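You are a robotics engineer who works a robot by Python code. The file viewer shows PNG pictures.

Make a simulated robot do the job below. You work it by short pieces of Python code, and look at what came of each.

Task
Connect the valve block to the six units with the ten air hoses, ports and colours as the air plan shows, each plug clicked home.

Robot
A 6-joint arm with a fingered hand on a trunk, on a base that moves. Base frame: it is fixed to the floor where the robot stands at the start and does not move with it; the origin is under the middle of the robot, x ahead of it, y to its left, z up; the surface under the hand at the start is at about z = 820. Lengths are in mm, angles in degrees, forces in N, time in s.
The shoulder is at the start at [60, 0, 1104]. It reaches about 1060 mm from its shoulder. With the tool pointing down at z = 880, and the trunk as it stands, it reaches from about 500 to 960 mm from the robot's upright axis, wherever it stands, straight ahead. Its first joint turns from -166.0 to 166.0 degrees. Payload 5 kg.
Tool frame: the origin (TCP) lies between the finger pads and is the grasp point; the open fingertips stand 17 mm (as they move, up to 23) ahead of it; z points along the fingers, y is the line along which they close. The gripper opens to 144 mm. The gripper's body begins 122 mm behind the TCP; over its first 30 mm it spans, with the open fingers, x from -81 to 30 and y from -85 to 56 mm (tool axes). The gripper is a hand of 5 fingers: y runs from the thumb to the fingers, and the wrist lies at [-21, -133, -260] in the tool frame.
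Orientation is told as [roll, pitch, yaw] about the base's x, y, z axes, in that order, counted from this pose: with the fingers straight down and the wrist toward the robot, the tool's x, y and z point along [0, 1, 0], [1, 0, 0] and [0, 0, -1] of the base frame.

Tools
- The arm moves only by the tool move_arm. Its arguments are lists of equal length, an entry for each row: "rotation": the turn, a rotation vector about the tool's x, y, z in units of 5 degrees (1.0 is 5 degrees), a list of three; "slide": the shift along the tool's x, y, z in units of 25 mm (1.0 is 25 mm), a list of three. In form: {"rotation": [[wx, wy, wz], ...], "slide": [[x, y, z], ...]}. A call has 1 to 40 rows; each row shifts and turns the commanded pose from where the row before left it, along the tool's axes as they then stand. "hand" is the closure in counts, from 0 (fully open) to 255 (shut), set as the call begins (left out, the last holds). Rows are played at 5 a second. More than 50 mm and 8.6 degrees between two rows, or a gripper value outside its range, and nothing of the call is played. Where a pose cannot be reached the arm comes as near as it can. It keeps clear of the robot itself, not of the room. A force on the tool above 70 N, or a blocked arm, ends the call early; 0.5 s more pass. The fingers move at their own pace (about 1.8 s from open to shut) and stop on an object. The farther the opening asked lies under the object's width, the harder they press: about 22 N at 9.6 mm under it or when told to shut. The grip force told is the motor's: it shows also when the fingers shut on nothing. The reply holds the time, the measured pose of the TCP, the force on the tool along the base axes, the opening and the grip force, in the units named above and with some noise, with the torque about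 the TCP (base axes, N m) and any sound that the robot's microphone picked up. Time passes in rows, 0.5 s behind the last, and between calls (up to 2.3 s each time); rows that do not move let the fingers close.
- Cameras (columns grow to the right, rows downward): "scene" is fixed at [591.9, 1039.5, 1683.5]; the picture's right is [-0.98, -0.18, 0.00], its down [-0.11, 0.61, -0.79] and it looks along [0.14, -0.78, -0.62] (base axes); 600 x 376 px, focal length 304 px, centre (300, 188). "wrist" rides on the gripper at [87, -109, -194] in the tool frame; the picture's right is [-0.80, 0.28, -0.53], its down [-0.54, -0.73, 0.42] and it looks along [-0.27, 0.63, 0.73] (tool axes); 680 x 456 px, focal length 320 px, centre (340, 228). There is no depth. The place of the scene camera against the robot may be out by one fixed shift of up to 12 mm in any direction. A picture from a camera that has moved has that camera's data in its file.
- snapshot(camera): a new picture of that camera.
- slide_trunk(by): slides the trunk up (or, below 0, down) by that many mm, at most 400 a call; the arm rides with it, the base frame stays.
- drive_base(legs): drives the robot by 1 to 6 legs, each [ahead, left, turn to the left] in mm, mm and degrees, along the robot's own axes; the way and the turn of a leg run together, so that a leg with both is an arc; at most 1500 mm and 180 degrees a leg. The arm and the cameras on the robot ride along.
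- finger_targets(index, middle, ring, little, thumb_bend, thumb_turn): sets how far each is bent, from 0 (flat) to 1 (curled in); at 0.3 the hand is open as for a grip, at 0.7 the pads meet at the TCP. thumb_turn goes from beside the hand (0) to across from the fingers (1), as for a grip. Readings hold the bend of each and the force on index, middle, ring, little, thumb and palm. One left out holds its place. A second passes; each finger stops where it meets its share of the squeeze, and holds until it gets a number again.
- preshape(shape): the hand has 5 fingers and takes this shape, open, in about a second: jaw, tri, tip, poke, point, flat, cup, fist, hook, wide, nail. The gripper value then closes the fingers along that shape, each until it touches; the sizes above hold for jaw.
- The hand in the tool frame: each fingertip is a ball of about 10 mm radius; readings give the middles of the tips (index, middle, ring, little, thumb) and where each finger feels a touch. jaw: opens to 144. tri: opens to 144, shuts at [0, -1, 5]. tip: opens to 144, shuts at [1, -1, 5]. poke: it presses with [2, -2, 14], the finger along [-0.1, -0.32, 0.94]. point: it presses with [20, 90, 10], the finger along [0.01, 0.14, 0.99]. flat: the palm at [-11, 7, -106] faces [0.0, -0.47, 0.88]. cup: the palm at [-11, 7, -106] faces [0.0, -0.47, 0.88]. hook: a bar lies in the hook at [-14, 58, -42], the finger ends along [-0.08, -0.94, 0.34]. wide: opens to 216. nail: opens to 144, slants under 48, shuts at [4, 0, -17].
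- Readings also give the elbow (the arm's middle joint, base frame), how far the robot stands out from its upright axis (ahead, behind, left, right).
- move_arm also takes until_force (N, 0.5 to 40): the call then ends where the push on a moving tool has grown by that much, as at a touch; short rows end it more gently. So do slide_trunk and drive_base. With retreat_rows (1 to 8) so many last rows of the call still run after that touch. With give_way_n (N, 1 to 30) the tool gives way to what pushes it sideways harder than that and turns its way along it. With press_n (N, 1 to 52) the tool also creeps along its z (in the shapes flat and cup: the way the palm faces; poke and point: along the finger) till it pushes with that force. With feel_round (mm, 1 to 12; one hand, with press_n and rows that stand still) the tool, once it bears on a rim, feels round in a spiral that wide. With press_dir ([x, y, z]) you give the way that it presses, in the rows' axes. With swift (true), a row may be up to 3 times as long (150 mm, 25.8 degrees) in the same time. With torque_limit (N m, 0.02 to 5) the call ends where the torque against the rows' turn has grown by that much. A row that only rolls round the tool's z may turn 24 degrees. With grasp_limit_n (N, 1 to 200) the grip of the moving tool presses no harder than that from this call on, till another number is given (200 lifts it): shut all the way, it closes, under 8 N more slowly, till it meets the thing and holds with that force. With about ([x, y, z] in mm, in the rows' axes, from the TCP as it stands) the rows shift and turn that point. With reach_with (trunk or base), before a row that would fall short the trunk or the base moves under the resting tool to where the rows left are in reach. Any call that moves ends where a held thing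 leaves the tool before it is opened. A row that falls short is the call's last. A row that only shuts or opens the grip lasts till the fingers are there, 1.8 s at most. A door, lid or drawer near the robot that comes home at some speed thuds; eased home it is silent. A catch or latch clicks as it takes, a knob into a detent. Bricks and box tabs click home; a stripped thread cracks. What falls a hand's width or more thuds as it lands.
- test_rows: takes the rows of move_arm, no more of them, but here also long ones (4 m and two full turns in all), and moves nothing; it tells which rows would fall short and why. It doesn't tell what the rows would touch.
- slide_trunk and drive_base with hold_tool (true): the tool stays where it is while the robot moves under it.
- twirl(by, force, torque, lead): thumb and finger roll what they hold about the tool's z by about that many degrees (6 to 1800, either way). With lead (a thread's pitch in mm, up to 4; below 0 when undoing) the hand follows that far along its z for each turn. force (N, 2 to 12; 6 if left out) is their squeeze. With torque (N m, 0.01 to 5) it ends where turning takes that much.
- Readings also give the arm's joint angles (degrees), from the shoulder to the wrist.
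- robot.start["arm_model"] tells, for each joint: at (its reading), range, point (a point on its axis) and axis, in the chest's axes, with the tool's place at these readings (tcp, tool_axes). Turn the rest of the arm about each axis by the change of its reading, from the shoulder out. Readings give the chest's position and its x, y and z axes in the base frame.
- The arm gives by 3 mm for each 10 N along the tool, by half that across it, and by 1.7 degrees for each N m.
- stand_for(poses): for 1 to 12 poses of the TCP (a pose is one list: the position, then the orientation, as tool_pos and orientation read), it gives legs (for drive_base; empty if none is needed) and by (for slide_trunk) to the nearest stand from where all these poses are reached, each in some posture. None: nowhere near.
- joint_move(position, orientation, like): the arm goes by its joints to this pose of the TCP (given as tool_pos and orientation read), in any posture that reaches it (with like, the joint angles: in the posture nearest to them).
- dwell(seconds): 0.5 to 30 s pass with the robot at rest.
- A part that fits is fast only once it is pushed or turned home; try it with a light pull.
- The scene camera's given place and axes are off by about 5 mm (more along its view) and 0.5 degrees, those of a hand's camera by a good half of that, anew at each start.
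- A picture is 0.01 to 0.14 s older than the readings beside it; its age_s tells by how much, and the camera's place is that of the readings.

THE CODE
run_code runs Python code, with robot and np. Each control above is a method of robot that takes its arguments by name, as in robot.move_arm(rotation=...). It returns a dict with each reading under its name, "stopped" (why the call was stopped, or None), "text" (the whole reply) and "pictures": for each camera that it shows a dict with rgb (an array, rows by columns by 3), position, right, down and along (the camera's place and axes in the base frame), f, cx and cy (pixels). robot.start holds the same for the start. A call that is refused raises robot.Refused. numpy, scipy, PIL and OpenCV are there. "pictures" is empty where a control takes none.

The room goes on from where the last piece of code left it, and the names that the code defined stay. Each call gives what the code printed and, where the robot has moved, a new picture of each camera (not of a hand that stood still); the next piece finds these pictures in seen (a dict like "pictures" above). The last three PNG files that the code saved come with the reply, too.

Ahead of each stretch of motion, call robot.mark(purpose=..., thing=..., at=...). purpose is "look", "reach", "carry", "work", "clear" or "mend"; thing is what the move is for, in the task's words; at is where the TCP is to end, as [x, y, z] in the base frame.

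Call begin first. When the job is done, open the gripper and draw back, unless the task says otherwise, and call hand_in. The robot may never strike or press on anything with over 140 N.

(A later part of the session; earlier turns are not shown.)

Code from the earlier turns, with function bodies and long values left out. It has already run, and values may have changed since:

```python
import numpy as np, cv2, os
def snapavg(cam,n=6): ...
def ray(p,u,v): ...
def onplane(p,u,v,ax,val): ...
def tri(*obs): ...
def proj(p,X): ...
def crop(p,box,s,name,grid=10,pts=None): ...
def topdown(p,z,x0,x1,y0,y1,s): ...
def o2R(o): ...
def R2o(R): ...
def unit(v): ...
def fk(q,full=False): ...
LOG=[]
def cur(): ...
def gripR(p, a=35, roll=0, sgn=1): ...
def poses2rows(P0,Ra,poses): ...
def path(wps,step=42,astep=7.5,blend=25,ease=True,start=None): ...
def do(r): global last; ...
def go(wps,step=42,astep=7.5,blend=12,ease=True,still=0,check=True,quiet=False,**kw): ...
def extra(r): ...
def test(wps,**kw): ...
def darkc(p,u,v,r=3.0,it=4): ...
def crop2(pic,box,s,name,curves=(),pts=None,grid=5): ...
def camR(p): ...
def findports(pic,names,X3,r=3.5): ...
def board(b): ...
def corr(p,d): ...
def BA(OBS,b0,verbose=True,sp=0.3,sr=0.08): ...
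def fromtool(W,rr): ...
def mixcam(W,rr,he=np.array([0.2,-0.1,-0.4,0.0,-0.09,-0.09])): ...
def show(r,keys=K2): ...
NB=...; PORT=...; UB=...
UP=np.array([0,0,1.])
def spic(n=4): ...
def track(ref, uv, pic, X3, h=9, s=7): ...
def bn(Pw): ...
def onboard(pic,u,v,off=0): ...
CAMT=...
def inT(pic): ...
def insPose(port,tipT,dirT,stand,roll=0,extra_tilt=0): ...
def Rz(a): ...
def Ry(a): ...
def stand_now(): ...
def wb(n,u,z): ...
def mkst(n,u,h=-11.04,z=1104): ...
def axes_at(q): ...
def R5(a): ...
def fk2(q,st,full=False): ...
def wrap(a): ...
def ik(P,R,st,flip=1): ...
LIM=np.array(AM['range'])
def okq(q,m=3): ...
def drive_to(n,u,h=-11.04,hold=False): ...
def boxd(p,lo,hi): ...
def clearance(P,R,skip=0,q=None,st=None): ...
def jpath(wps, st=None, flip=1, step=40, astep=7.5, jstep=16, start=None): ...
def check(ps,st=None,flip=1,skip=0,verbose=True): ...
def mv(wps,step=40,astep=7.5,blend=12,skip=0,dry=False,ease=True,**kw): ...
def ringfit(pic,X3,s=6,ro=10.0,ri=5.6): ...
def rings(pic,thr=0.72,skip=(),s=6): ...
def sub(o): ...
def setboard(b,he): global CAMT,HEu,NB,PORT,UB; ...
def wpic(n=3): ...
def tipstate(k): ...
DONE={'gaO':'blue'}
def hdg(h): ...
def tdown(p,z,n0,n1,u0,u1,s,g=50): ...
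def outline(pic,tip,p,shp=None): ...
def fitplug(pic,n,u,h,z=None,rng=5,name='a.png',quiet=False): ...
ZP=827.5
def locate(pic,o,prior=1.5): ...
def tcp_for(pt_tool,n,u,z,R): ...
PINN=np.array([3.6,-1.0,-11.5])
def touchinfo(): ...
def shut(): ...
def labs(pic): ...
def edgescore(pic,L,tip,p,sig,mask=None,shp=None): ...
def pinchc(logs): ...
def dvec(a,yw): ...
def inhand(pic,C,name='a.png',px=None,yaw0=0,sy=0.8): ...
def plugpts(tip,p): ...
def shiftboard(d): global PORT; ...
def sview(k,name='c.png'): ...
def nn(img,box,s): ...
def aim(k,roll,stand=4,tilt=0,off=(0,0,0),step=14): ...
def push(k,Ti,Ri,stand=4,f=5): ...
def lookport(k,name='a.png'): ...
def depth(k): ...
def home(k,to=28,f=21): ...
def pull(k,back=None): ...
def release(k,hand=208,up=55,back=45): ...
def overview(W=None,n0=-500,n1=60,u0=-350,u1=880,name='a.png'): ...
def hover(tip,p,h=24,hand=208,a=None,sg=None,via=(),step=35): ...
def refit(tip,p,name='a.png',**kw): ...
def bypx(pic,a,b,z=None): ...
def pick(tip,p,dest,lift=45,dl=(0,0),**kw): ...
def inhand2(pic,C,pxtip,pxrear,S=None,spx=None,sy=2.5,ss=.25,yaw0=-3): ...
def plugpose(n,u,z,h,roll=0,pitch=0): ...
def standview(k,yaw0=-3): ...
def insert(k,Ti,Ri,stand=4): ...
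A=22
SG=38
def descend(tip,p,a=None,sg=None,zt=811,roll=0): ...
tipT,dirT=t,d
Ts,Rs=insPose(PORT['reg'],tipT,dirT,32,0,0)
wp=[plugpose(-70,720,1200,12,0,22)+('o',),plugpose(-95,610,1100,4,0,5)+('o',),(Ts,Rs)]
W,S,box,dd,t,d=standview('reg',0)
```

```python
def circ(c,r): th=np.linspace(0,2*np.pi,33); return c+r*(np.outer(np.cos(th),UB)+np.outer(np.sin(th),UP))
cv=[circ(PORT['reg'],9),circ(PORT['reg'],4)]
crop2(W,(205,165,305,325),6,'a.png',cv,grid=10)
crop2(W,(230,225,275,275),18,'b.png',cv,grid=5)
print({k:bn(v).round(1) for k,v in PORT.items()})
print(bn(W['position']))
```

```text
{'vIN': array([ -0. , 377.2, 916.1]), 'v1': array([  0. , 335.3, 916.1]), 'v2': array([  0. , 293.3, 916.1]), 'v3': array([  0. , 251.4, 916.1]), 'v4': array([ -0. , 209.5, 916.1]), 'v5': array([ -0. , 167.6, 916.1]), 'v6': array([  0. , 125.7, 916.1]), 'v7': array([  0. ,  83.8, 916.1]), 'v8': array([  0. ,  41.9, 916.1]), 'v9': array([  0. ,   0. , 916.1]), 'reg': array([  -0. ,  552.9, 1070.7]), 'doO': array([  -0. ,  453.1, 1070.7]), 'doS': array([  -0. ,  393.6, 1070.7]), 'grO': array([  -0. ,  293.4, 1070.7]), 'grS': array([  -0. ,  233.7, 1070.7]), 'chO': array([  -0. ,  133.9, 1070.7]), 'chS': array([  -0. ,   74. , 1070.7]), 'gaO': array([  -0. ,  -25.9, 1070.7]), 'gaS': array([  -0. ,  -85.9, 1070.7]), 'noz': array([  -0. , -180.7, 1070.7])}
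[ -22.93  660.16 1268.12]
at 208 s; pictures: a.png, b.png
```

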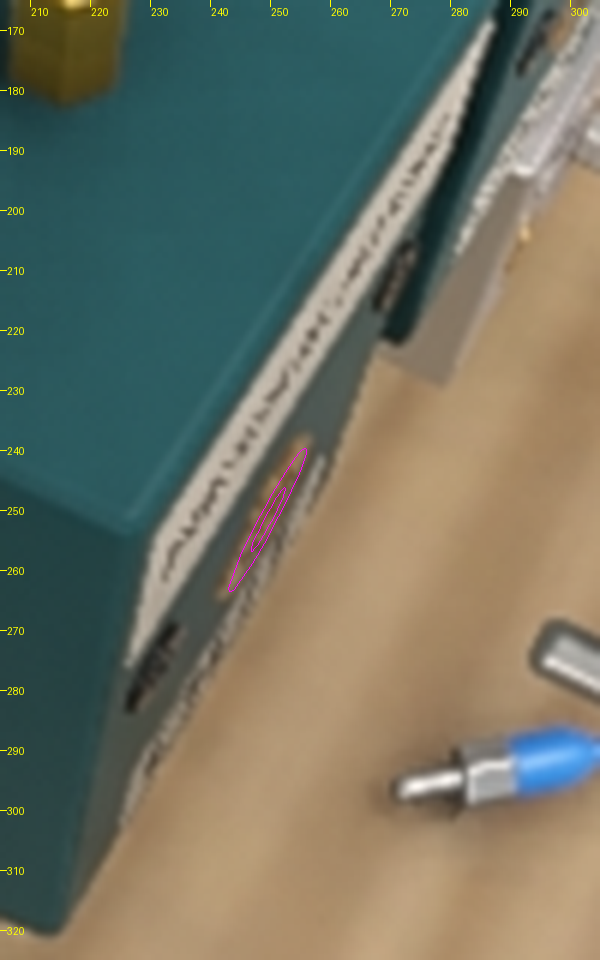

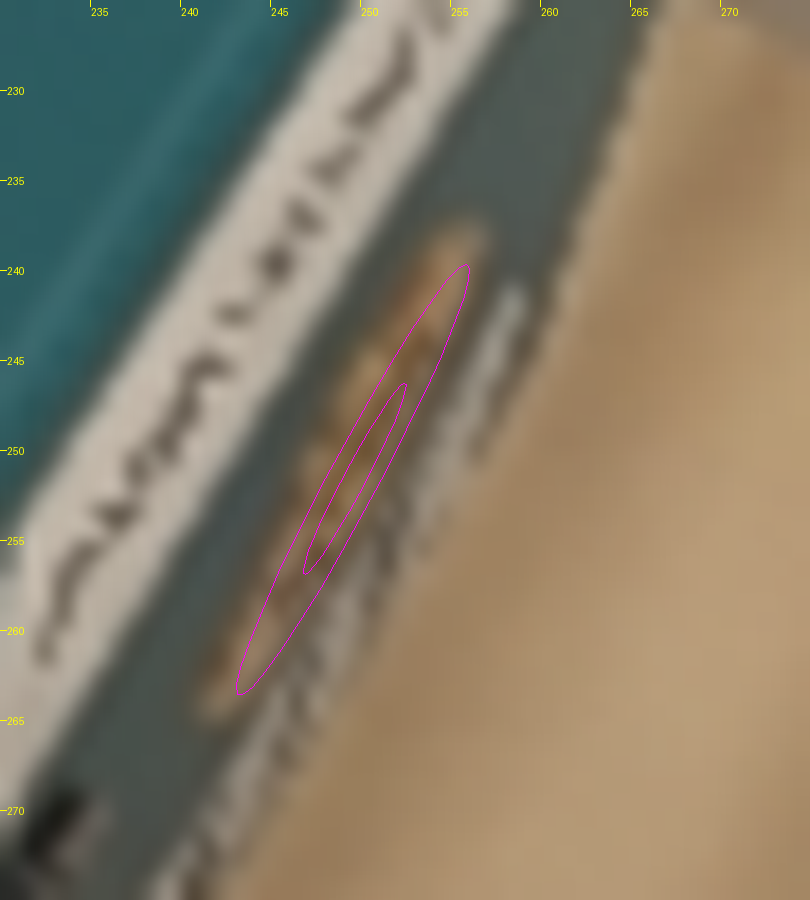

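```python
tipT=np.array([37.2,-1.5,-3.7]); dirT=dvec(10.5,0)
Ti,Ri=aim('reg',0,4,1.0,off=(0.6,0.2,0))
r=push('reg',Ti,Ri,4,5)
W=lookport('reg')
```

```text
clear at depth (np.float64(1.5), ('units', 3))
   tip [-3.1 -1.6 -1.2] F [-0.8 -0.8 -0.3]
clock: 211.4 | tool_pos: [990.7, 414.5, 1058.7] | orientation: [11.8, 0.0, -101.0] | force: [2.7, -1.4, -0.6] | wrist_torque: [0.02, -0.01, -0.01] | grip_width: 4.8 | gripper_force: 17.2 | finger forces: [16.3, 0.1, 0.0, 0.0, 15.2, 0.0] | fingertips: [[5.5, 11.3, -15.0], [-12.0, -2.5, -82.8], [-35.8, -5.8, -93.1], [-51.9, -7.6, -101.3], [3.0, -15.9, -17.8]] | touch: [[0.9, 4.7, -8.9], None, None, None, [0.8, -7.7, -9.6]]
   >> stopped in row 6: the force on the tool changed by as much as was asked; the commanded pose now lies on the row's line, as far along as the tool got
   tip [ 9.  -0.6 -0.8] F [ 2.9 -0.9 -0.6]
at 211 s; pictures: scene, wrist, a.png
```

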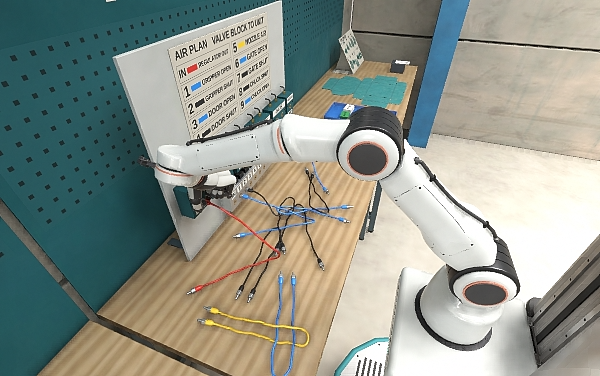

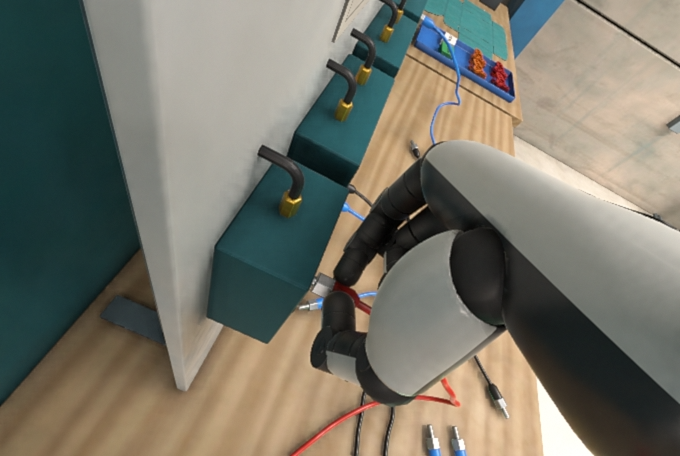

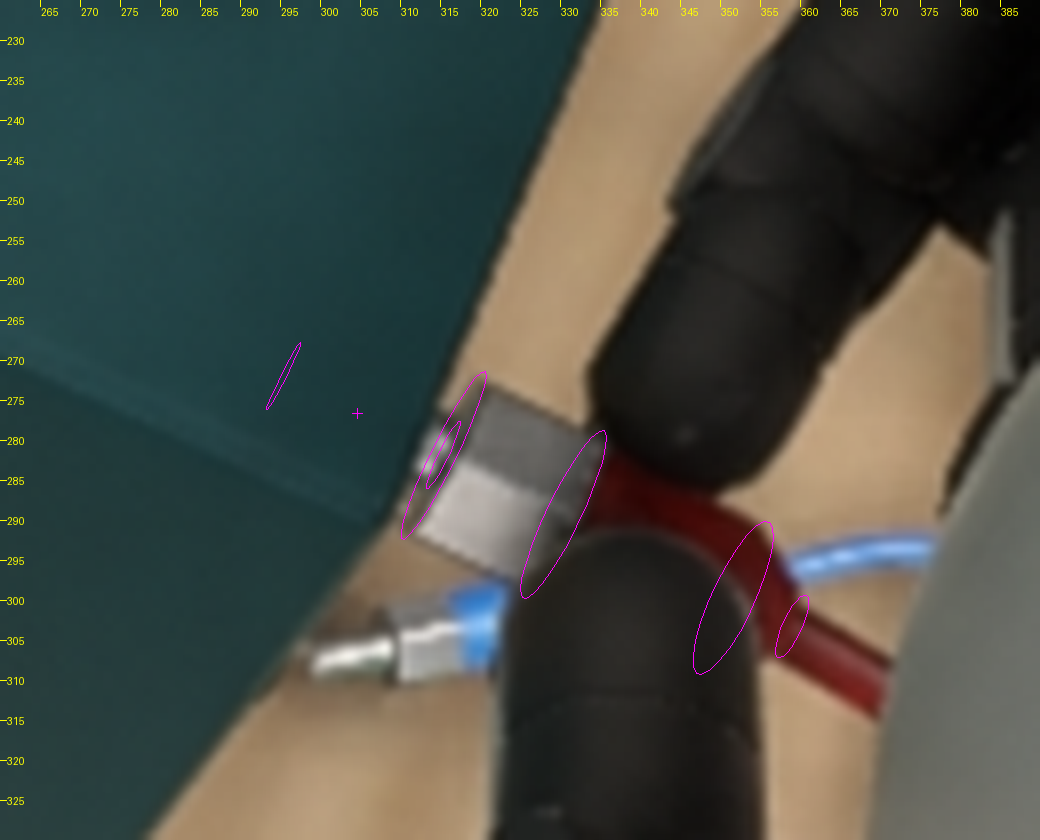

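```python
ok=home('reg'); print(ok)
W=lookport('reg')
```

```text
clock: 214.0 | tool_pos: [1003.4, 411.6, 1060.7] | orientation: [11.8, 0.0, -101.4] | force: [-20.4, 3.0, 2.5] | wrist_torque: [-0.03, -0.21, -0.1] | grip_width: 4.3 | gripper_force: 21.7 | finger forces: [24.3, 0.1, 0.0, 0.0, 24.5, 0.1] | fingertips: [[3.8, 12.2, -14.8], [-12.0, -2.5, -82.8], [-35.8, -5.8, -93.1], [-51.9, -7.6, -101.3], [0.1, -15.3, -18.1]] | touch: [[1.1, 5.8, -8.9], None, None, None, [-2.9, -6.8, -10.1]]
   >> heard: snap
   tip [22.  -1.3  1.2] F [-20.6  -0.9   2.5]
True
at 214 s; pictures: scene, wrist, a.png
```

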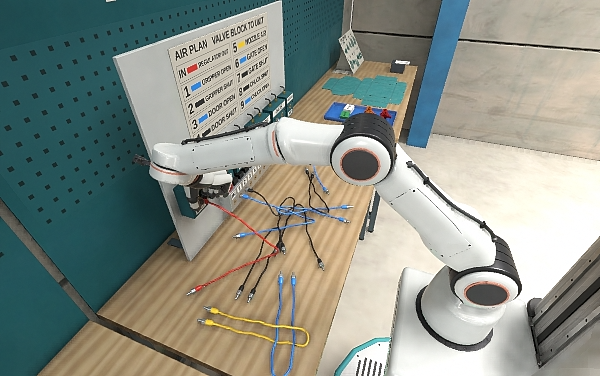

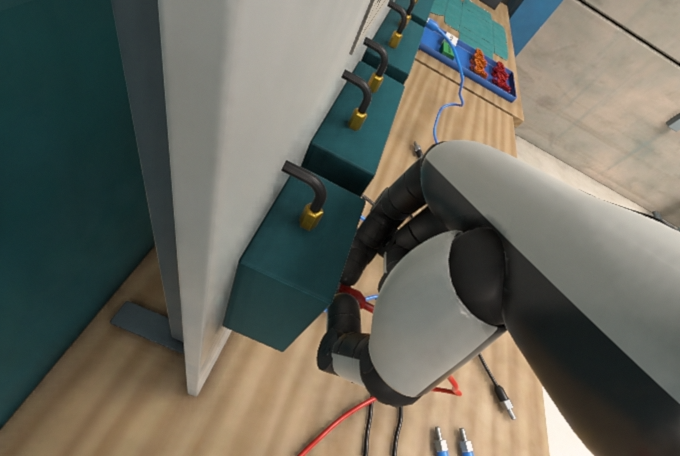

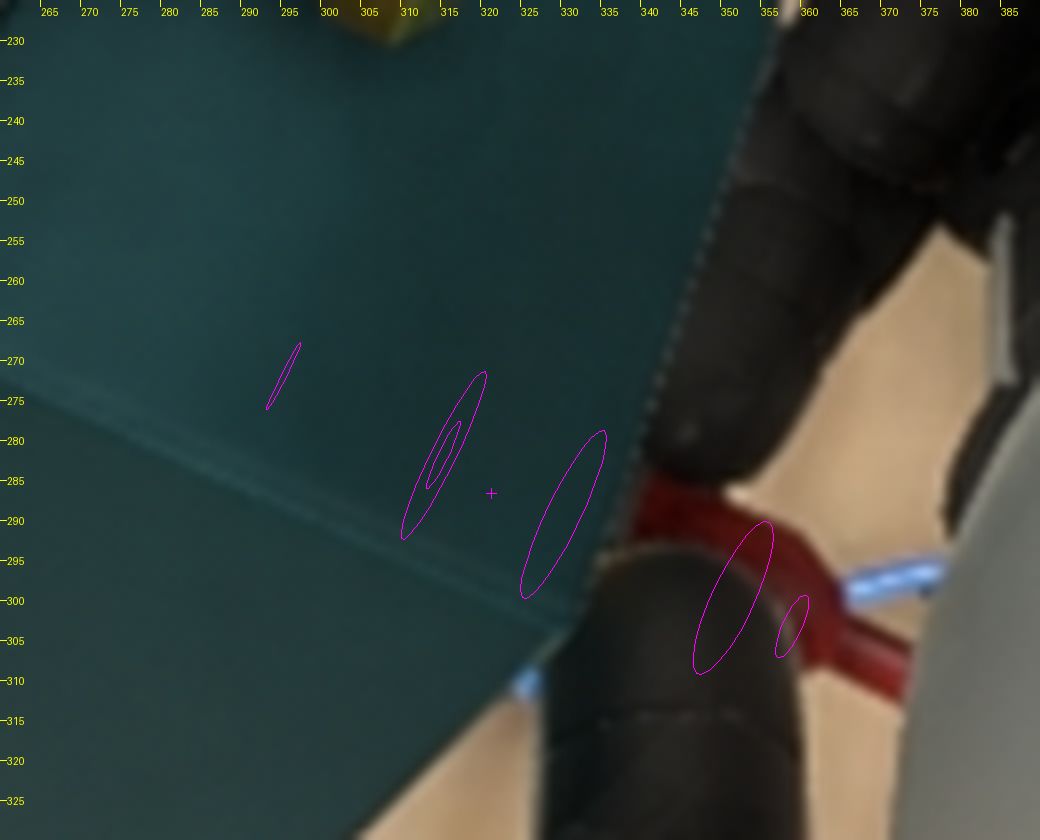

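```python
if pull('reg'):
    wp=release('reg',up=60,back=50)
    Rg=gripR(hdg(20),30)
    T=wb(-170,430,1130)
    print(mv(wp+[(T,Rg,'o')],dry=True))
```

```text
tip [19.2  0.3  2.1] F [ 5.6 -1.2 -0.8]
   pull holds 5.6
   open 9.9 [0.1, 0.0, 0.0, 0.0, 0.0, 0.0] [0.2, 0.3, 0.1]
CHECK True 7 rows; qmin [ -6.  -0.   0.  71. -65.  23.  90.] qmax [ 16.  38.   0. 122. -52.  83.  98.] dq 16.0 clear (np.float64(14.1), ('units', 3)) row 0
True
at 216 s; pictures: scene, wrist
```

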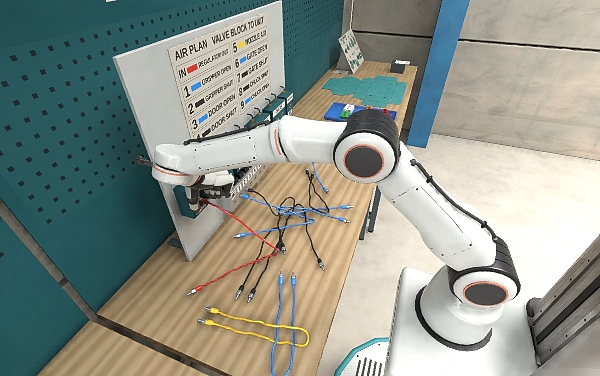

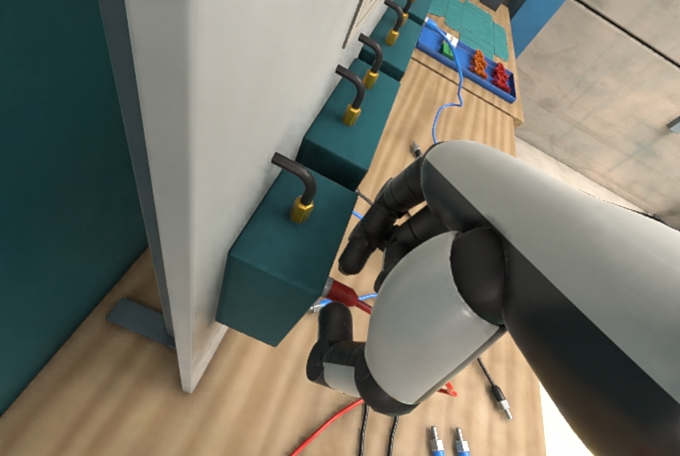

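```python
def camAt(P,R):
    q=dict(CAMT); 
    for k in('right','down','along'): q[k]=R@np.array(CAMT[k])
    q['position']=P+R@np.array(CAMT['position']); return q
pts=np.array([wb(n,u,826) for n,u in[(-130,280),(-150,180),(-185,365),(-220,460),(-290,280),(-230,220)]])
st=stand_now()
for (n,u,z,h,a,roll) in [(-270,440,1100,-30,25,0),(-300,420,1080,-10,20,0),(-300,420,1080,0,10,0),(-280,440,1080,10,0,0),(-250,440,1080,20,10,30),(-250,440,1080,20,10,-30),(-200,440,1050,30,20,-30),(-300,430,1050,0,10,-15)]:
    R_=gripR(hdg(h),a,roll); P_=wb(n,u,z); q=ik(P_,R_,st)
    print((n,u,z,h,a,roll),None if q is None else q.round(0),okq(q,1) if q is not None else '',proj(camAt(P_,R_),pts).round(0).tolist())
```

```text
(-270, 440, 1100, -30, 25, 0) [ -0.   5.   0. 119. -71.  79. 131.] True [[204.0, 295.0], [217.0, 242.0], [243.0, 342.0], [274.0, 409.0], [305.0, 282.0], [265.0, 256.0]]
(-300, 420, 1080, -10, 20, 0) [  8.  -5.   0. 131. -69.  58. 118.] True [[206.0, 260.0], [239.0, 215.0], [223.0, 319.0], [225.0, 398.0], [306.0, 282.0], [279.0, 244.0]]
(-300, 420, 1080, 0, 10, 0) [ 10.  -3.   0. 126. -63.  59.  97.] True [[204.0, 228.0], [246.0, 192.0], [207.0, 290.0], [191.0, 368.0], [296.0, 274.0], [278.0, 230.0]]
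(-280, 440, 1080, 10, 0, 0) [  7.   3.   0. 119. -62.  65.  81.] True [[225.0, 202.0], [270.0, 178.0], [216.0, 262.0], [186.0, 333.0], [301.0, 268.0], [293.0, 222.0]]
(-250, 440, 1080, 20, 10, 30) [ 26.  10.   0. 106. -16.  62.  33.] True [[329.0, 149.0], [381.0, 120.0], [313.0, 210.0], [282.0, 270.0], [395.0, 224.0], [396.0, 172.0]]
(-250, 440, 1080, 20, 10, -30) [  -4.    3.    0.  137. -112.   67.  127.] True [[233.0, 330.0], [277.0, 310.0], [221.0, 390.0], [179.0, 477.0], [315.0, 399.0], [301.0, 350.0]]
(-200, 440, 1050, 30, 20, -30) [   5.    8.    0.  140. -142.   54.  158.] True [[314.0, 358.0], [360.0, 341.0], [300.0, 420.0], [255.0, 512.0], [403.0, 444.0], [387.0, 386.0]]
(-300, 430, 1050, 0, 10, -15) [ -1.   4.   0. 131. -86.  69. 119.] True [[183.0, 255.0], [228.0, 223.0], [186.0, 318.0], [166.0, 406.0], [283.0, 303.0], [262.0, 260.0]]
at 216 s; pictures: none, as the robot has not moved
```

```python
R_=gripR(hdg(8),5); P_=wb(-285,435,1060)
r=mv(wp+[(wb(-200,470,1135),gripR(hdg(4),8),'o'),(P_,R_,'o')],step=40,still=1)
W=wpic(4); crop(W,(150,130,330,400),4.5,'a.png',grid=10)
tdown(W['raw'],826,-330,-60,130,520,3.5,g=25).save('b.png')
o=rings(W,0.7,skip=DONE); print(locate(W,o))
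```

```text
CHECK True 10 rows; qmin [ -6.   1.   0.  71. -65.  57.  86.] qmax [  8.  38.   0. 124. -62.  83.  91.] dq 7.0 clear (np.float64(14.0), ('units', 3)) row 0
clock: 219.0 | tool_pos: [715.0, 349.5, 1059.2] | orientation: [5.0, 0.2, -92.8] | force: [0.1, 0.5, 0.4] | wrist_torque: [-0.01, 0.01, 0.02] | grip_width: 26.9 | gripper_force: 0.0 | finger forces: [0.0, 0.0, 0.0, 0.1, 0.1, 0.0] | fingertips: [[3.0, 24.0, -16.2], [-12.4, -5.4, -67.1], [-35.2, -9.7, -79.3], [-51.4, -12.4, -88.3], [3.2, -25.6, -17.6]]
    vIN [0.2 0.2] 0.95    v3 [0.  0.2] 0.94    v4 [0.  0.2] 0.92    v5 [0.  0.2] 0.85    v6 [0.  0.2] 0.83    v8 [-0.2  0.2] 0.72
[ 0.05 -0.17 -0.57]
at 219 s; pictures: scene, wrist, a.png, b.png
```

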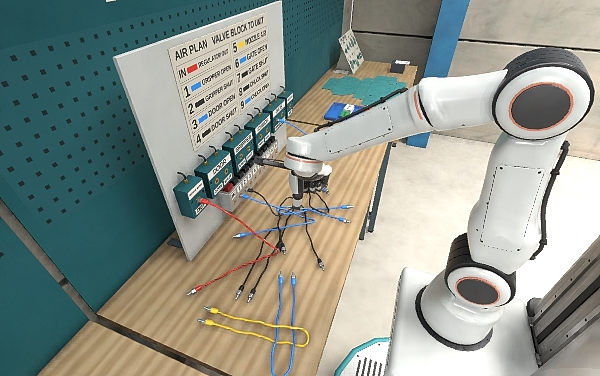

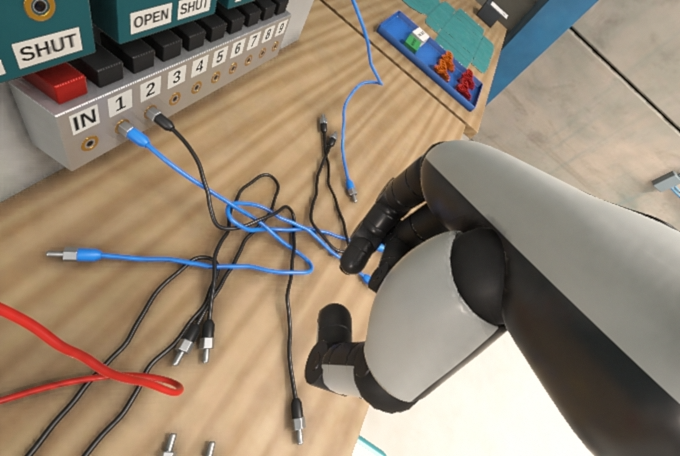

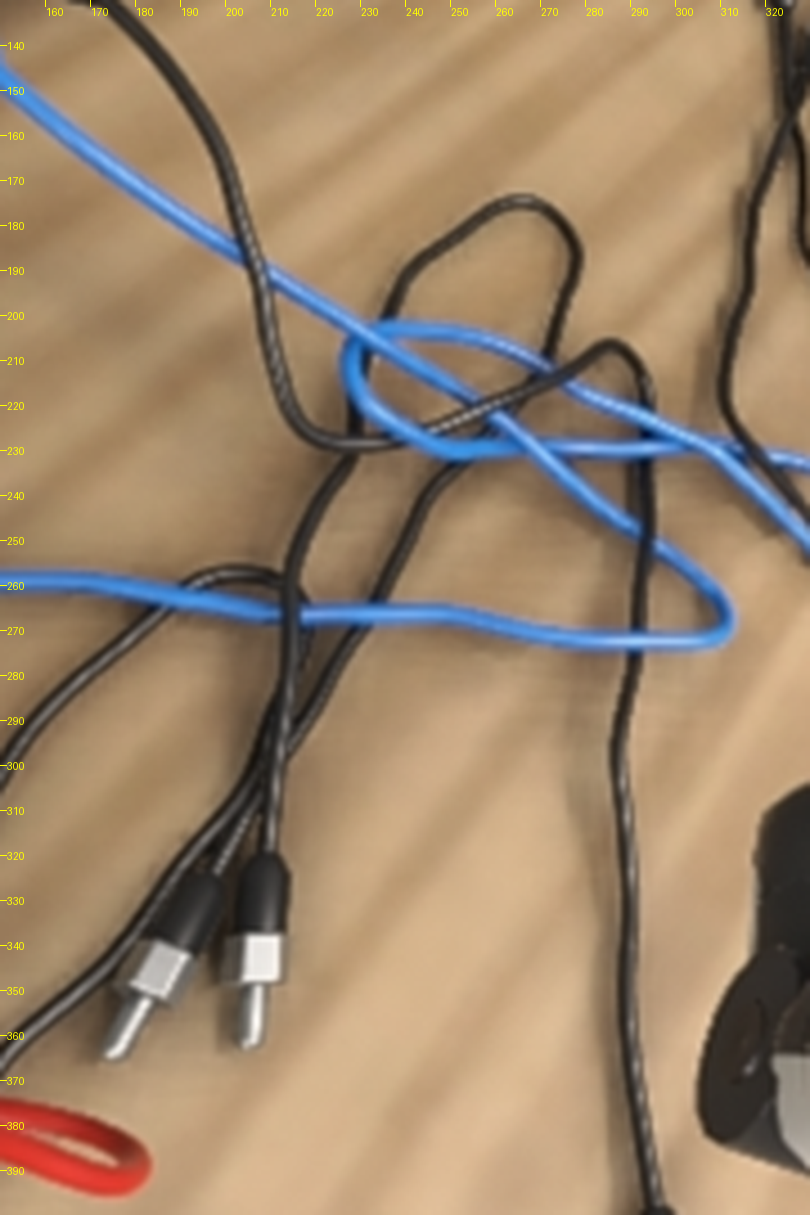

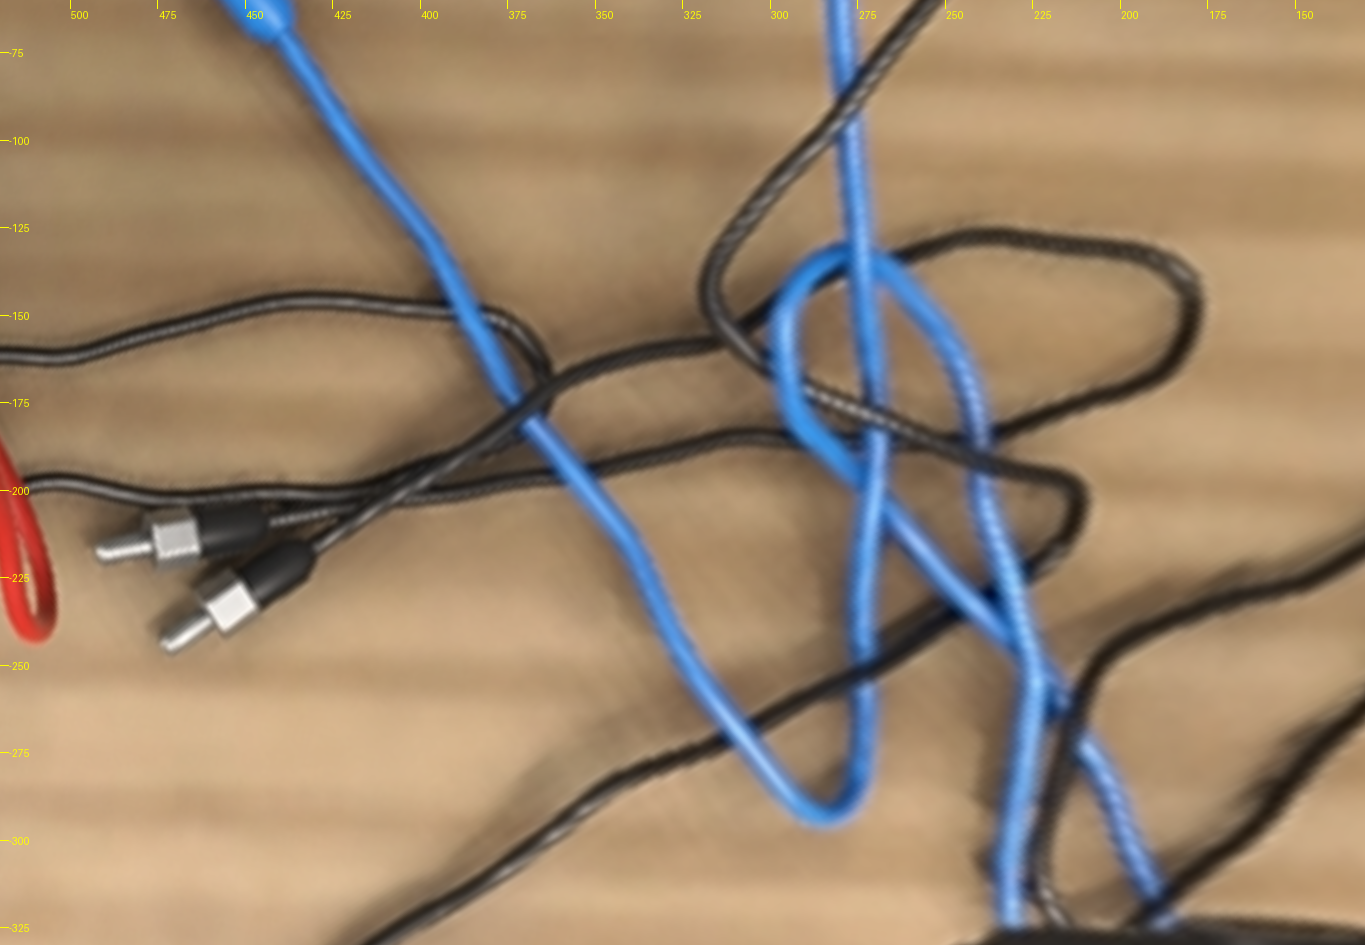

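```python
Wk=W
print(LIM)
def pickpose(n,u,h,a=None):
    p=hdg(h); Rg=gripR(p,a or A); return wb(n,u,ZP)+26*p-SG*p-Rg@PINN,Rg
TT=np.array([38,-1.5,-3.]); DD=dvec(21,-2)
def insq(k,roll,a=21,st=None,depth=20):
    t=np.array([3.6,-1,-16.])+37*dvec(a,0); return insPose(PORT[k],t,dvec(a,0),-depth,roll,0)
tasks={'R':pickpose(-395,232,180),'v3':insq('v3',28),'K2':pickpose(-232,452,125),'v4':insq('v4',28),'B3':pickpose(-48,455,33),'L':pickpose(-390,150,-160),'doO':insq('doO',0),'K3':pickpose(-375,470,130),'grS':insq('grS',0),'grO':insq('grO',0),'doS':insq('doS',25)}
for (n,u,z) in [(-806,617,1172),(-815,500,1172),(-815,400,1172),(-815,300,1172),(-815,200,1172),(-815,400,1104)]:
    st=mkst(n,u,z=z); print((n,u,z))
    for k,(P_,R_) in tasks.items():
        q=ik(P_,R_,st); print('    ',k,None if q is None else q.round(0),'' if okq(q,2) and q[5]>12 else 'XX')
print(stand_now(),bn(stand_now()[0]))
```

```text
[[-164.  164.]
 [ -84.  118.]
 [   0.    0.]
 [   2.  147.]
 [-164.  164.]
 [-164.  164.]
 [-172.  172.]]
(-806, 617, 1172)
     R [  47.   71.    0.   54.  -29.  118. -173.] XX
     v3 [ 29.  60.   0.  56. -15.  52.  59.] 
     K2 [  36.   54.    0.   88.   33.   68. -119.] 
     v4 [ 32.  65.   0.  46. -15.  57.  54.] 
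     B3 [  13.   48.    0.  101. -135.   18.  174.] XX
     L [ 46.  89.   0.  18. -65. 152. 148.] 
     doO [  3.  35.   0.  82. -65.  61. 105.] 
     K3 [  43.   43.    0.  111.   33.   65. -134.] 
     grS [ 22.  43.   0.  68. -54.  50.  86.] 
     grO [ 17.  40.   0.  74. -58.  52.  93.] 
     doS [ 17.  38.   0.  71. -26.  59.  73.] 
(-815, 500, 1172)
     R [  39.   59.    0.   78.  -15.  100. -160.] 
     v3 [ 20.  52.   0.  70. -18.  44.  74.] 
     K2 [  25.   49.    0.  100.   47.   58. -118.] 
     v4 [ 24.  55.   0.  65. -17.  47.  68.] 
     B3 [   0.   47.    0.  102. -117.   24.  163.] 
     L [ 39.  67.   0.  62. -35. 114. 180.] XX
     doO [ -8.  37.   0.  78. -67.  70. 108.] 
     K3 [  30.   39.    0.  123.   50.   55. -135.] 
     grS [ 12.  39.   0.  76. -61.  55.  97.] 
     grO [  7.  37.   0.  78. -63.  59. 101.] 
     doS [  7.  35.   0.  76. -30.  59.  85.] 
(-815, 400, 1172)
     R [  31.   52.    0.   92.   -4.   88. -153.] 
     v3 [ 12.  48.   0.  79. -22.  41.  87.] 
     K2 [  15.   45.    0.  107.   59.   50. -118.] 
     v4 [ 16.  49.   0.  76. -20.  42.  81.] 
     B3 [ -10.   48.    0.  100. -104.   30.  156.] 
     L [  32.   58.    0.   80.  -23.  101. -170.] 
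     doO [-17.  41.   0.  72. -68.  79. 110.] 
     K3 [  17.   36.    0.  130.   67.   50. -138.] 
     grS [  3.  37.   0.  79. -64.  61. 104.] 
     grO [ -2.  37.   0.  79. -66.  66. 107.] 
     doS [ -2.  35.   0.  77. -34.  62.  95.] 
(-815, 300, 1172)
     R [  22.   47.    0.  102.    6.   80. -148.] 
     v3 [  3.  46.   0.  82. -27.  42.  99.] 
     K2 [   3.   44.    0.  110.   72.   44. -117.] 
     v4 [  7.  46.   0.  81. -25.  41.  94.] 
     B3 [-21.  51.   0.  95. -92.  37. 148.] 
     L [  23.   53.    0.   91.  -14.   92. -161.] 
     doO [-25.  48.   0.  61. -70.  90. 108.] 
     K3 [   2.   35.    0.  133.   85.   45. -139.] 
     grS [ -6.  37.   0.  79. -66.  69. 108.] 
     grO [-11.  38.   0.  76. -67.  74. 109.] 
     doS [-11.  36.   0.  74. -38.  66. 103.] 
(-815, 200, 1172)
     R [  11.   45.    0.  108.   17.   73. -142.] 
     v3 [ -6.  46.   0.  81. -31.  45. 110.] 
     K2 [  -8.   44.    0.  109.   83.   38. -114.] 
     v4 [ -2.  46.   0.  82. -30.  43. 106.] 
     B3 [-29.  56.   0.  85. -82.  44. 139.] 
     L [  14.   49.    0.   98.   -4.   85. -155.] 
     doO [-32.  60.   0.  39. -75. 106. 100.] 
     K3 [ -14.   35.    0.  131.  102.   41. -138.] 
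     grS [-15.  40.   0.  74. -68.  78. 110.] 
     grO [-20.  43.   0.  68. -69.  84. 109.] 
     doS [-20.  41.   0.  66. -41.  73. 108.] 
(-815, 400, 1104)
     R [  31.   44.    0.   95.   -7.   95. -154.] 
     v3 [ 12.  42.   0.  78. -23.  49.  83.] 
     K2 [  15.   36.    0.  109.   52.   53. -110.] 
     v4 [ 16.  44.   0.  75. -21.  50.  78.] 
     B3 [-10.  40.   0. 103. -92.  30. 142.] 
     L [  32.   51.    0.   82.  -27.  108. -172.] XX
     doO [-17.  38.   0.  67. -69.  86. 101.] 
     K3 [  17.   24.    0.  133.   58.   52. -126.] 
     grS [  3.  33.   0.  75. -62.  68.  95.] 
     grO [ -2.  33.   0.  75. -64.  72.  98.] 
     doS [ -2.  32.   0.  72. -36.  71.  89.] 
(array([ 237.8,  629. , 1174.1]), np.float64(-11.063846091540467)) [-806.57  619.26 1174.1 ]
at 219 s; pictures: none, as the robot has not moved
```

```python
COL='blue'
tip,p=wb(-395,232,ZP)+26*hdg(180),hdg(180)
S=spic(6); tip,p=fitplug(S,-393,232,180,name=None)
tdown(S,827,-450,-280,100,300,4,g=25).save('c.png')
T_,R_=pickpose(*bn(tip-26*p)[:2],np.degrees(np.arctan2(p@UB,p@NB)))
robot.mark(purpose='reach',thing='blue hose plug',at=T_.round().tolist())
r=drive_to(-815,330)
print(mv([(T_+[0,0,120],R_,'o'),(T_+[0,0,46],R_),(T_+[0,0,24],R_)],dry=True,astep=8))
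```

```text
plug middle n,u,heading [-391.5  233.5  184. ] score 14.37
clock: 221.1 | tool_pos: [652.7, 70.8, 1060.5] | orientation: [4.9, 0.2, -92.8] | force: [0.0, 0.3, 0.3] | wrist_torque: [0.01, -0.01, 0.0] | grip_width: 26.9 | gripper_force: 0.0 | finger forces: [0.0, 0.1, 0.0, 0.0, 0.0, 0.0] | fingertips: [[3.0, 24.0, -16.2], [-12.4, -5.4, -67.1], [-35.2, -9.7, -79.3], [-51.4, -12.4, -88.3], [3.2, -25.6, -17.6]]
  base [174.7, 348.7, -11.2] [-815.59  332.09    0.  ] [8.2, 1.4, 0.0, 124.1, -62.5, 57.4, 90.2] 
CHECK True 29 rows; qmin [   9.    3.    0.   93.  -61.   59. -151.] qmax [ 24.  46.   0. 122.  -1.  96.  84.] dq 11.0 clear (np.float64(24.2), ('table', 1)) row 28
True
at 221 s; pictures: scene, wrist, c.png
```

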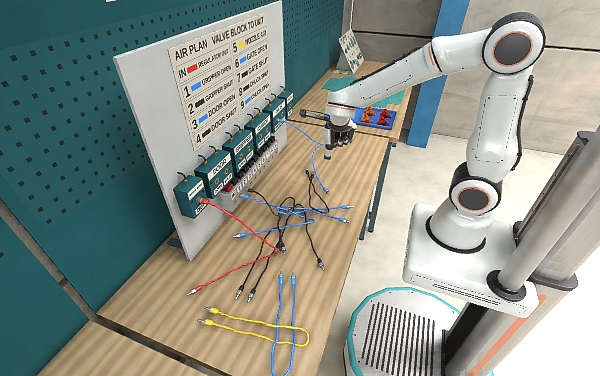

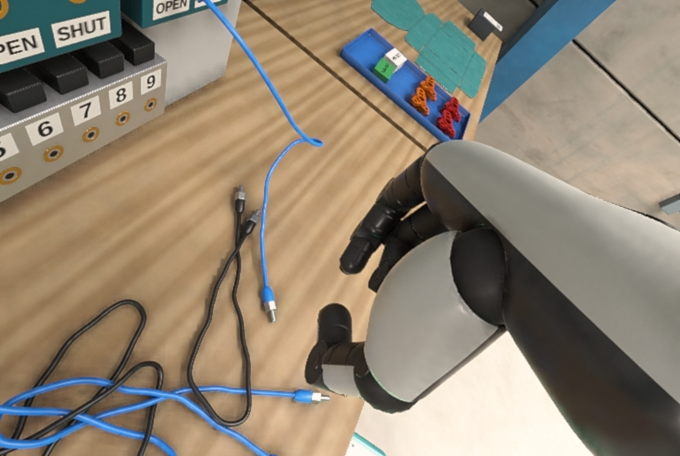

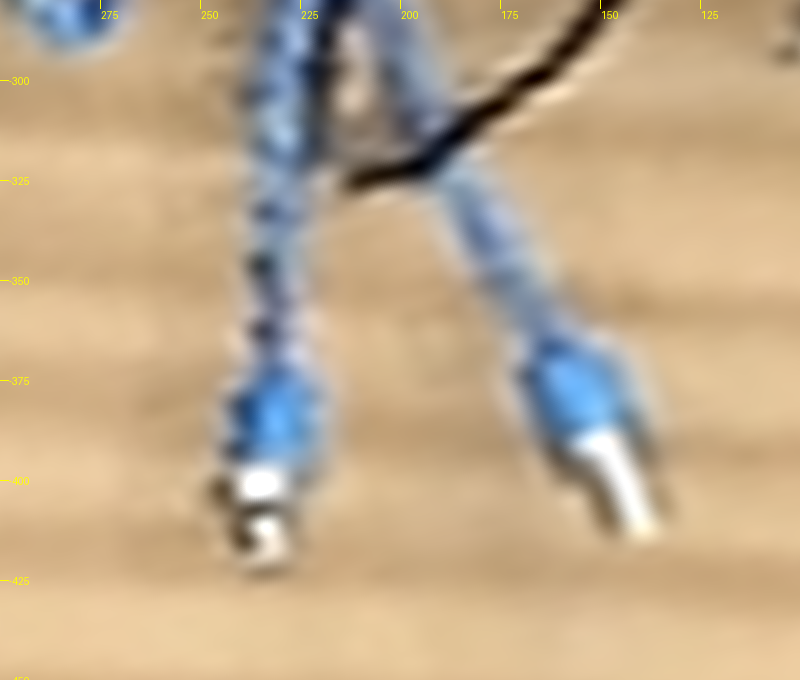

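```python
W=wpic(4); Wk2=W
o=rings(W,0.7,skip=DONE); dd=locate(W,o); print(dd)
crop(W,(0,280,280,456),5,'a.png',grid=10)
tdown(W['raw'],826,-430,-90,130,330,3,g=25).save('b.png')
```

```text
v6 [ 0.8 -0.8] 0.95    v7 [ 0.8 -0.8] 0.95    v8 [ 0.8 -0.8] 0.95    v9 [ 0.8 -0.8] 0.95
[-0.21 -0.83  0.85]
at 221 s; pictures: a.png, b.png
```

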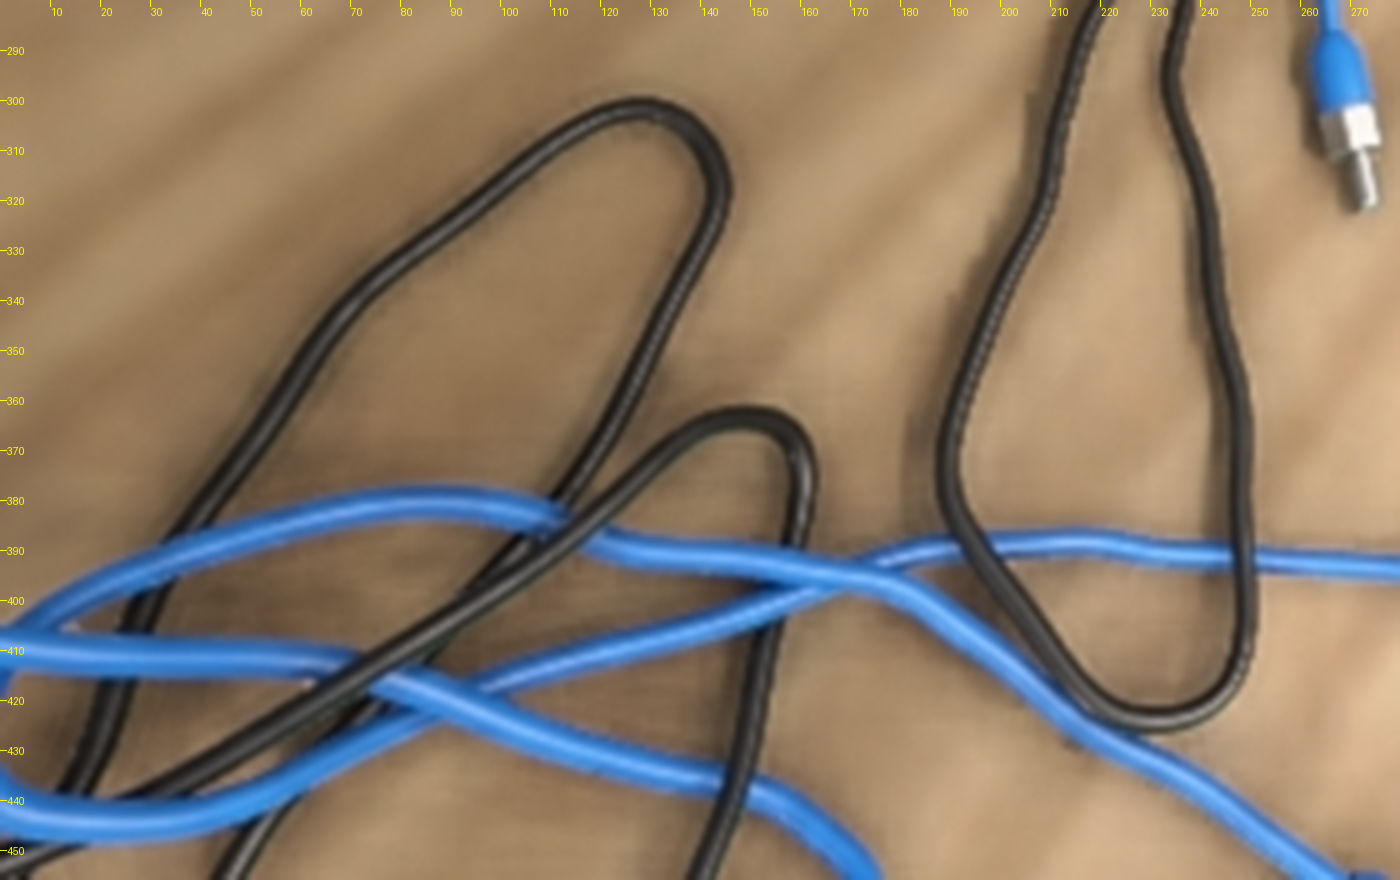

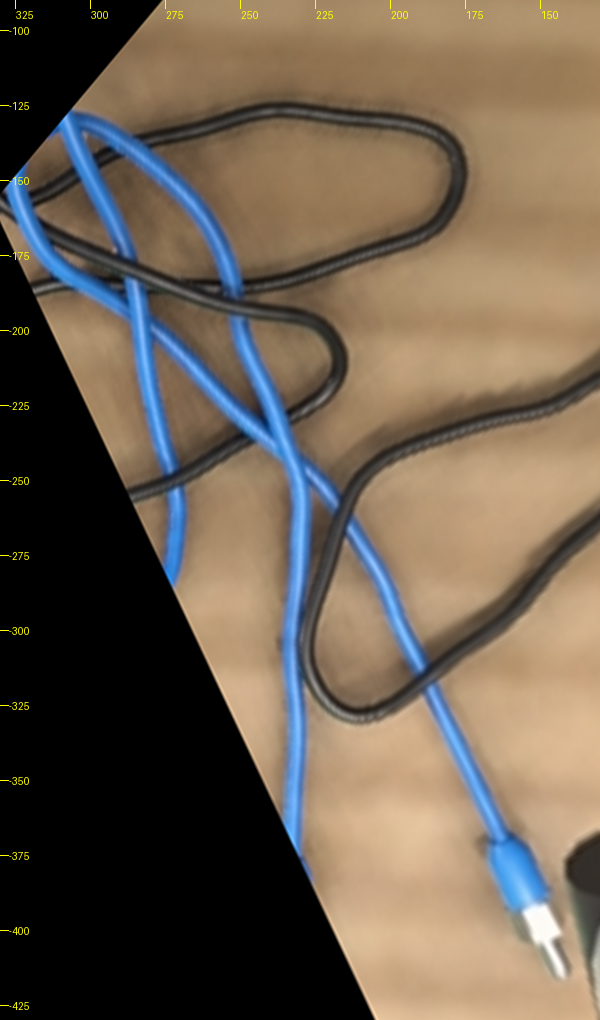

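```python
shiftboard([0,-0.6,0])
r=mv([(T_+[0,0,120],R_,'o'),(T_+[0,0,46],R_),(T_+[0,0,24],R_)],astep=8.4,step=42,hand=208,still=1,quiet=True)
W,tip,p=refit(tip,p)
```

```text
CHECK True 28 rows; qmin [   9.    3.    0.   93.  -61.   59. -151.] qmax [ 24.  46.   0. 122.  -1.  96.  84.] dq 11.0 clear (np.float64(24.2), ('table', 1)) row 27
plug middle n,u,heading [-400.8  236.4 -182.5] score 13.23
at 227 s; pictures: scene, wrist, a.png
```

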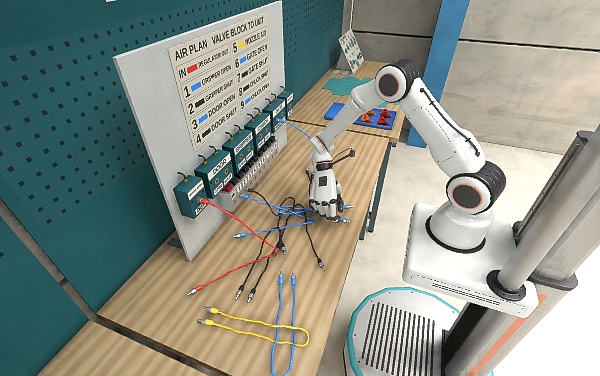

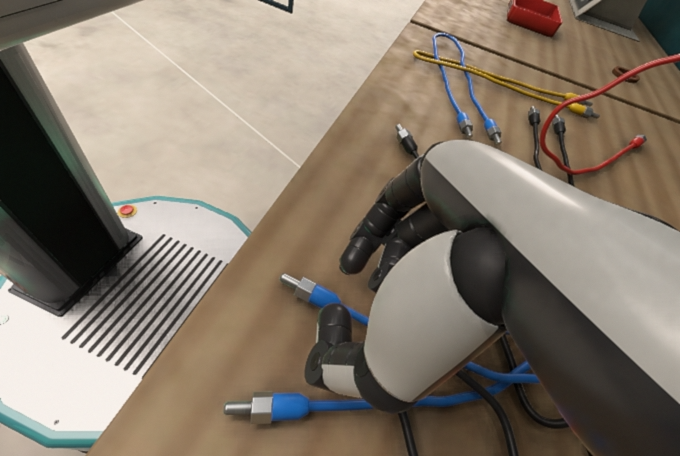

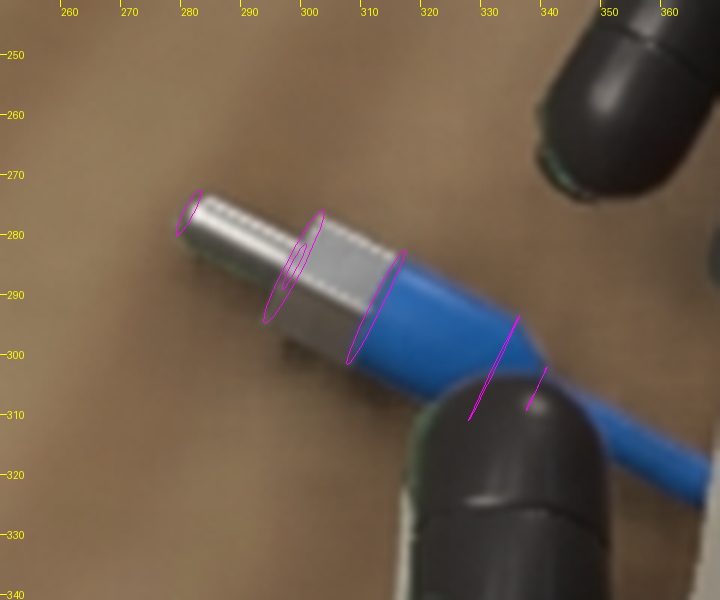

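```python
r=pick(tip,p,'v3',lift=45,dl=(12,0))
W=wpic(); t,d=inhand(W,pinchc(LOG[-1:]),yaw0=-2)
```

```text
clock: 229.7 | tool_pos: [575.3, 174.1, 815.4] | orientation: [22.0, -0.2, 76.6] | force: [0.8, -0.8, 0.1] | wrist_torque: [0.02, 0.0, -0.02] | grip_width: 26.8 | gripper_force: 0.0 | finger forces: [0.0, 0.1, 0.1, 0.0, 0.3, 0.0] | fingertips: [[3.0, 24.0, -16.2], [-12.4, -5.4, -67.1], [-35.2, -9.7, -79.3], [-51.4, -12.4, -88.3], [3.2, -25.6, -17.6]]
   >> stopped in row 5: the force on the tool changed by as much as was asked; the commanded pose now lies on the row's line, as far along as the tool got
   touch at []
clock: 231.8 | tool_pos: [576.4, 174.9, 816.1] | orientation: [22.0, -0.2, 76.6] | force: [-0.6, -0.2, 3.8] | mean force: [-0.23, 0.41, 3.68] | wrist_torque: [0.02, -0.03, 0.0] | grip_width: 8.4 | gripper_force: 21.9 | finger forces: [19.4, 0.0, 0.0, 0.0, 19.9, 0.1] | fingertips: [[4.9, 11.9, -17.5], [-12.3, -4.9, -80.8], [-35.2, -8.4, -91.1], [-51.2, -8.1, -98.5], [3.3, -15.9, -17.3]] | touch: [[2.6, 5.7, -12.2], None, None, None, [4.3, -8.8, -11.8]]
   touch at [[-386.0, 243.0, 828.0], None, None, None, [-388.0, 229.0, 829.0]]
clock: 233.2 | tool_pos: [586.6, 171.0, 861.3] | orientation: [22.0, -0.2, 76.6] | force: [0.1, -0.2, -0.2] | wrist_torque: [0.02, 0.08, 0.0] | grip_width: 6.3 | gripper_force: 9.9 | finger forces: [8.2, 0.0, 0.1, 0.0, 8.5, 0.0] | fingertips: [[5.4, 12.9, -15.4], [-11.3, -2.8, -83.2], [-34.8, -5.2, -93.2], [-53.3, -7.2, -100.8], [4.2, -15.8, -18.6]] | touch: [[2.0, 5.8, -10.6], None, None, None, [2.4, -7.6, -11.3]]
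in hand: tip [39.7 -2.3 -4.2] station,angle,yaw,dy,dz [38.2  9.8 -2.  -0.1  0.3] C [  2.2  -0.9 -11. ] score 11.34 px [291.3 270.4] [356.6 300.5]
at 233 s; pictures: scene, wrist, a.png
```

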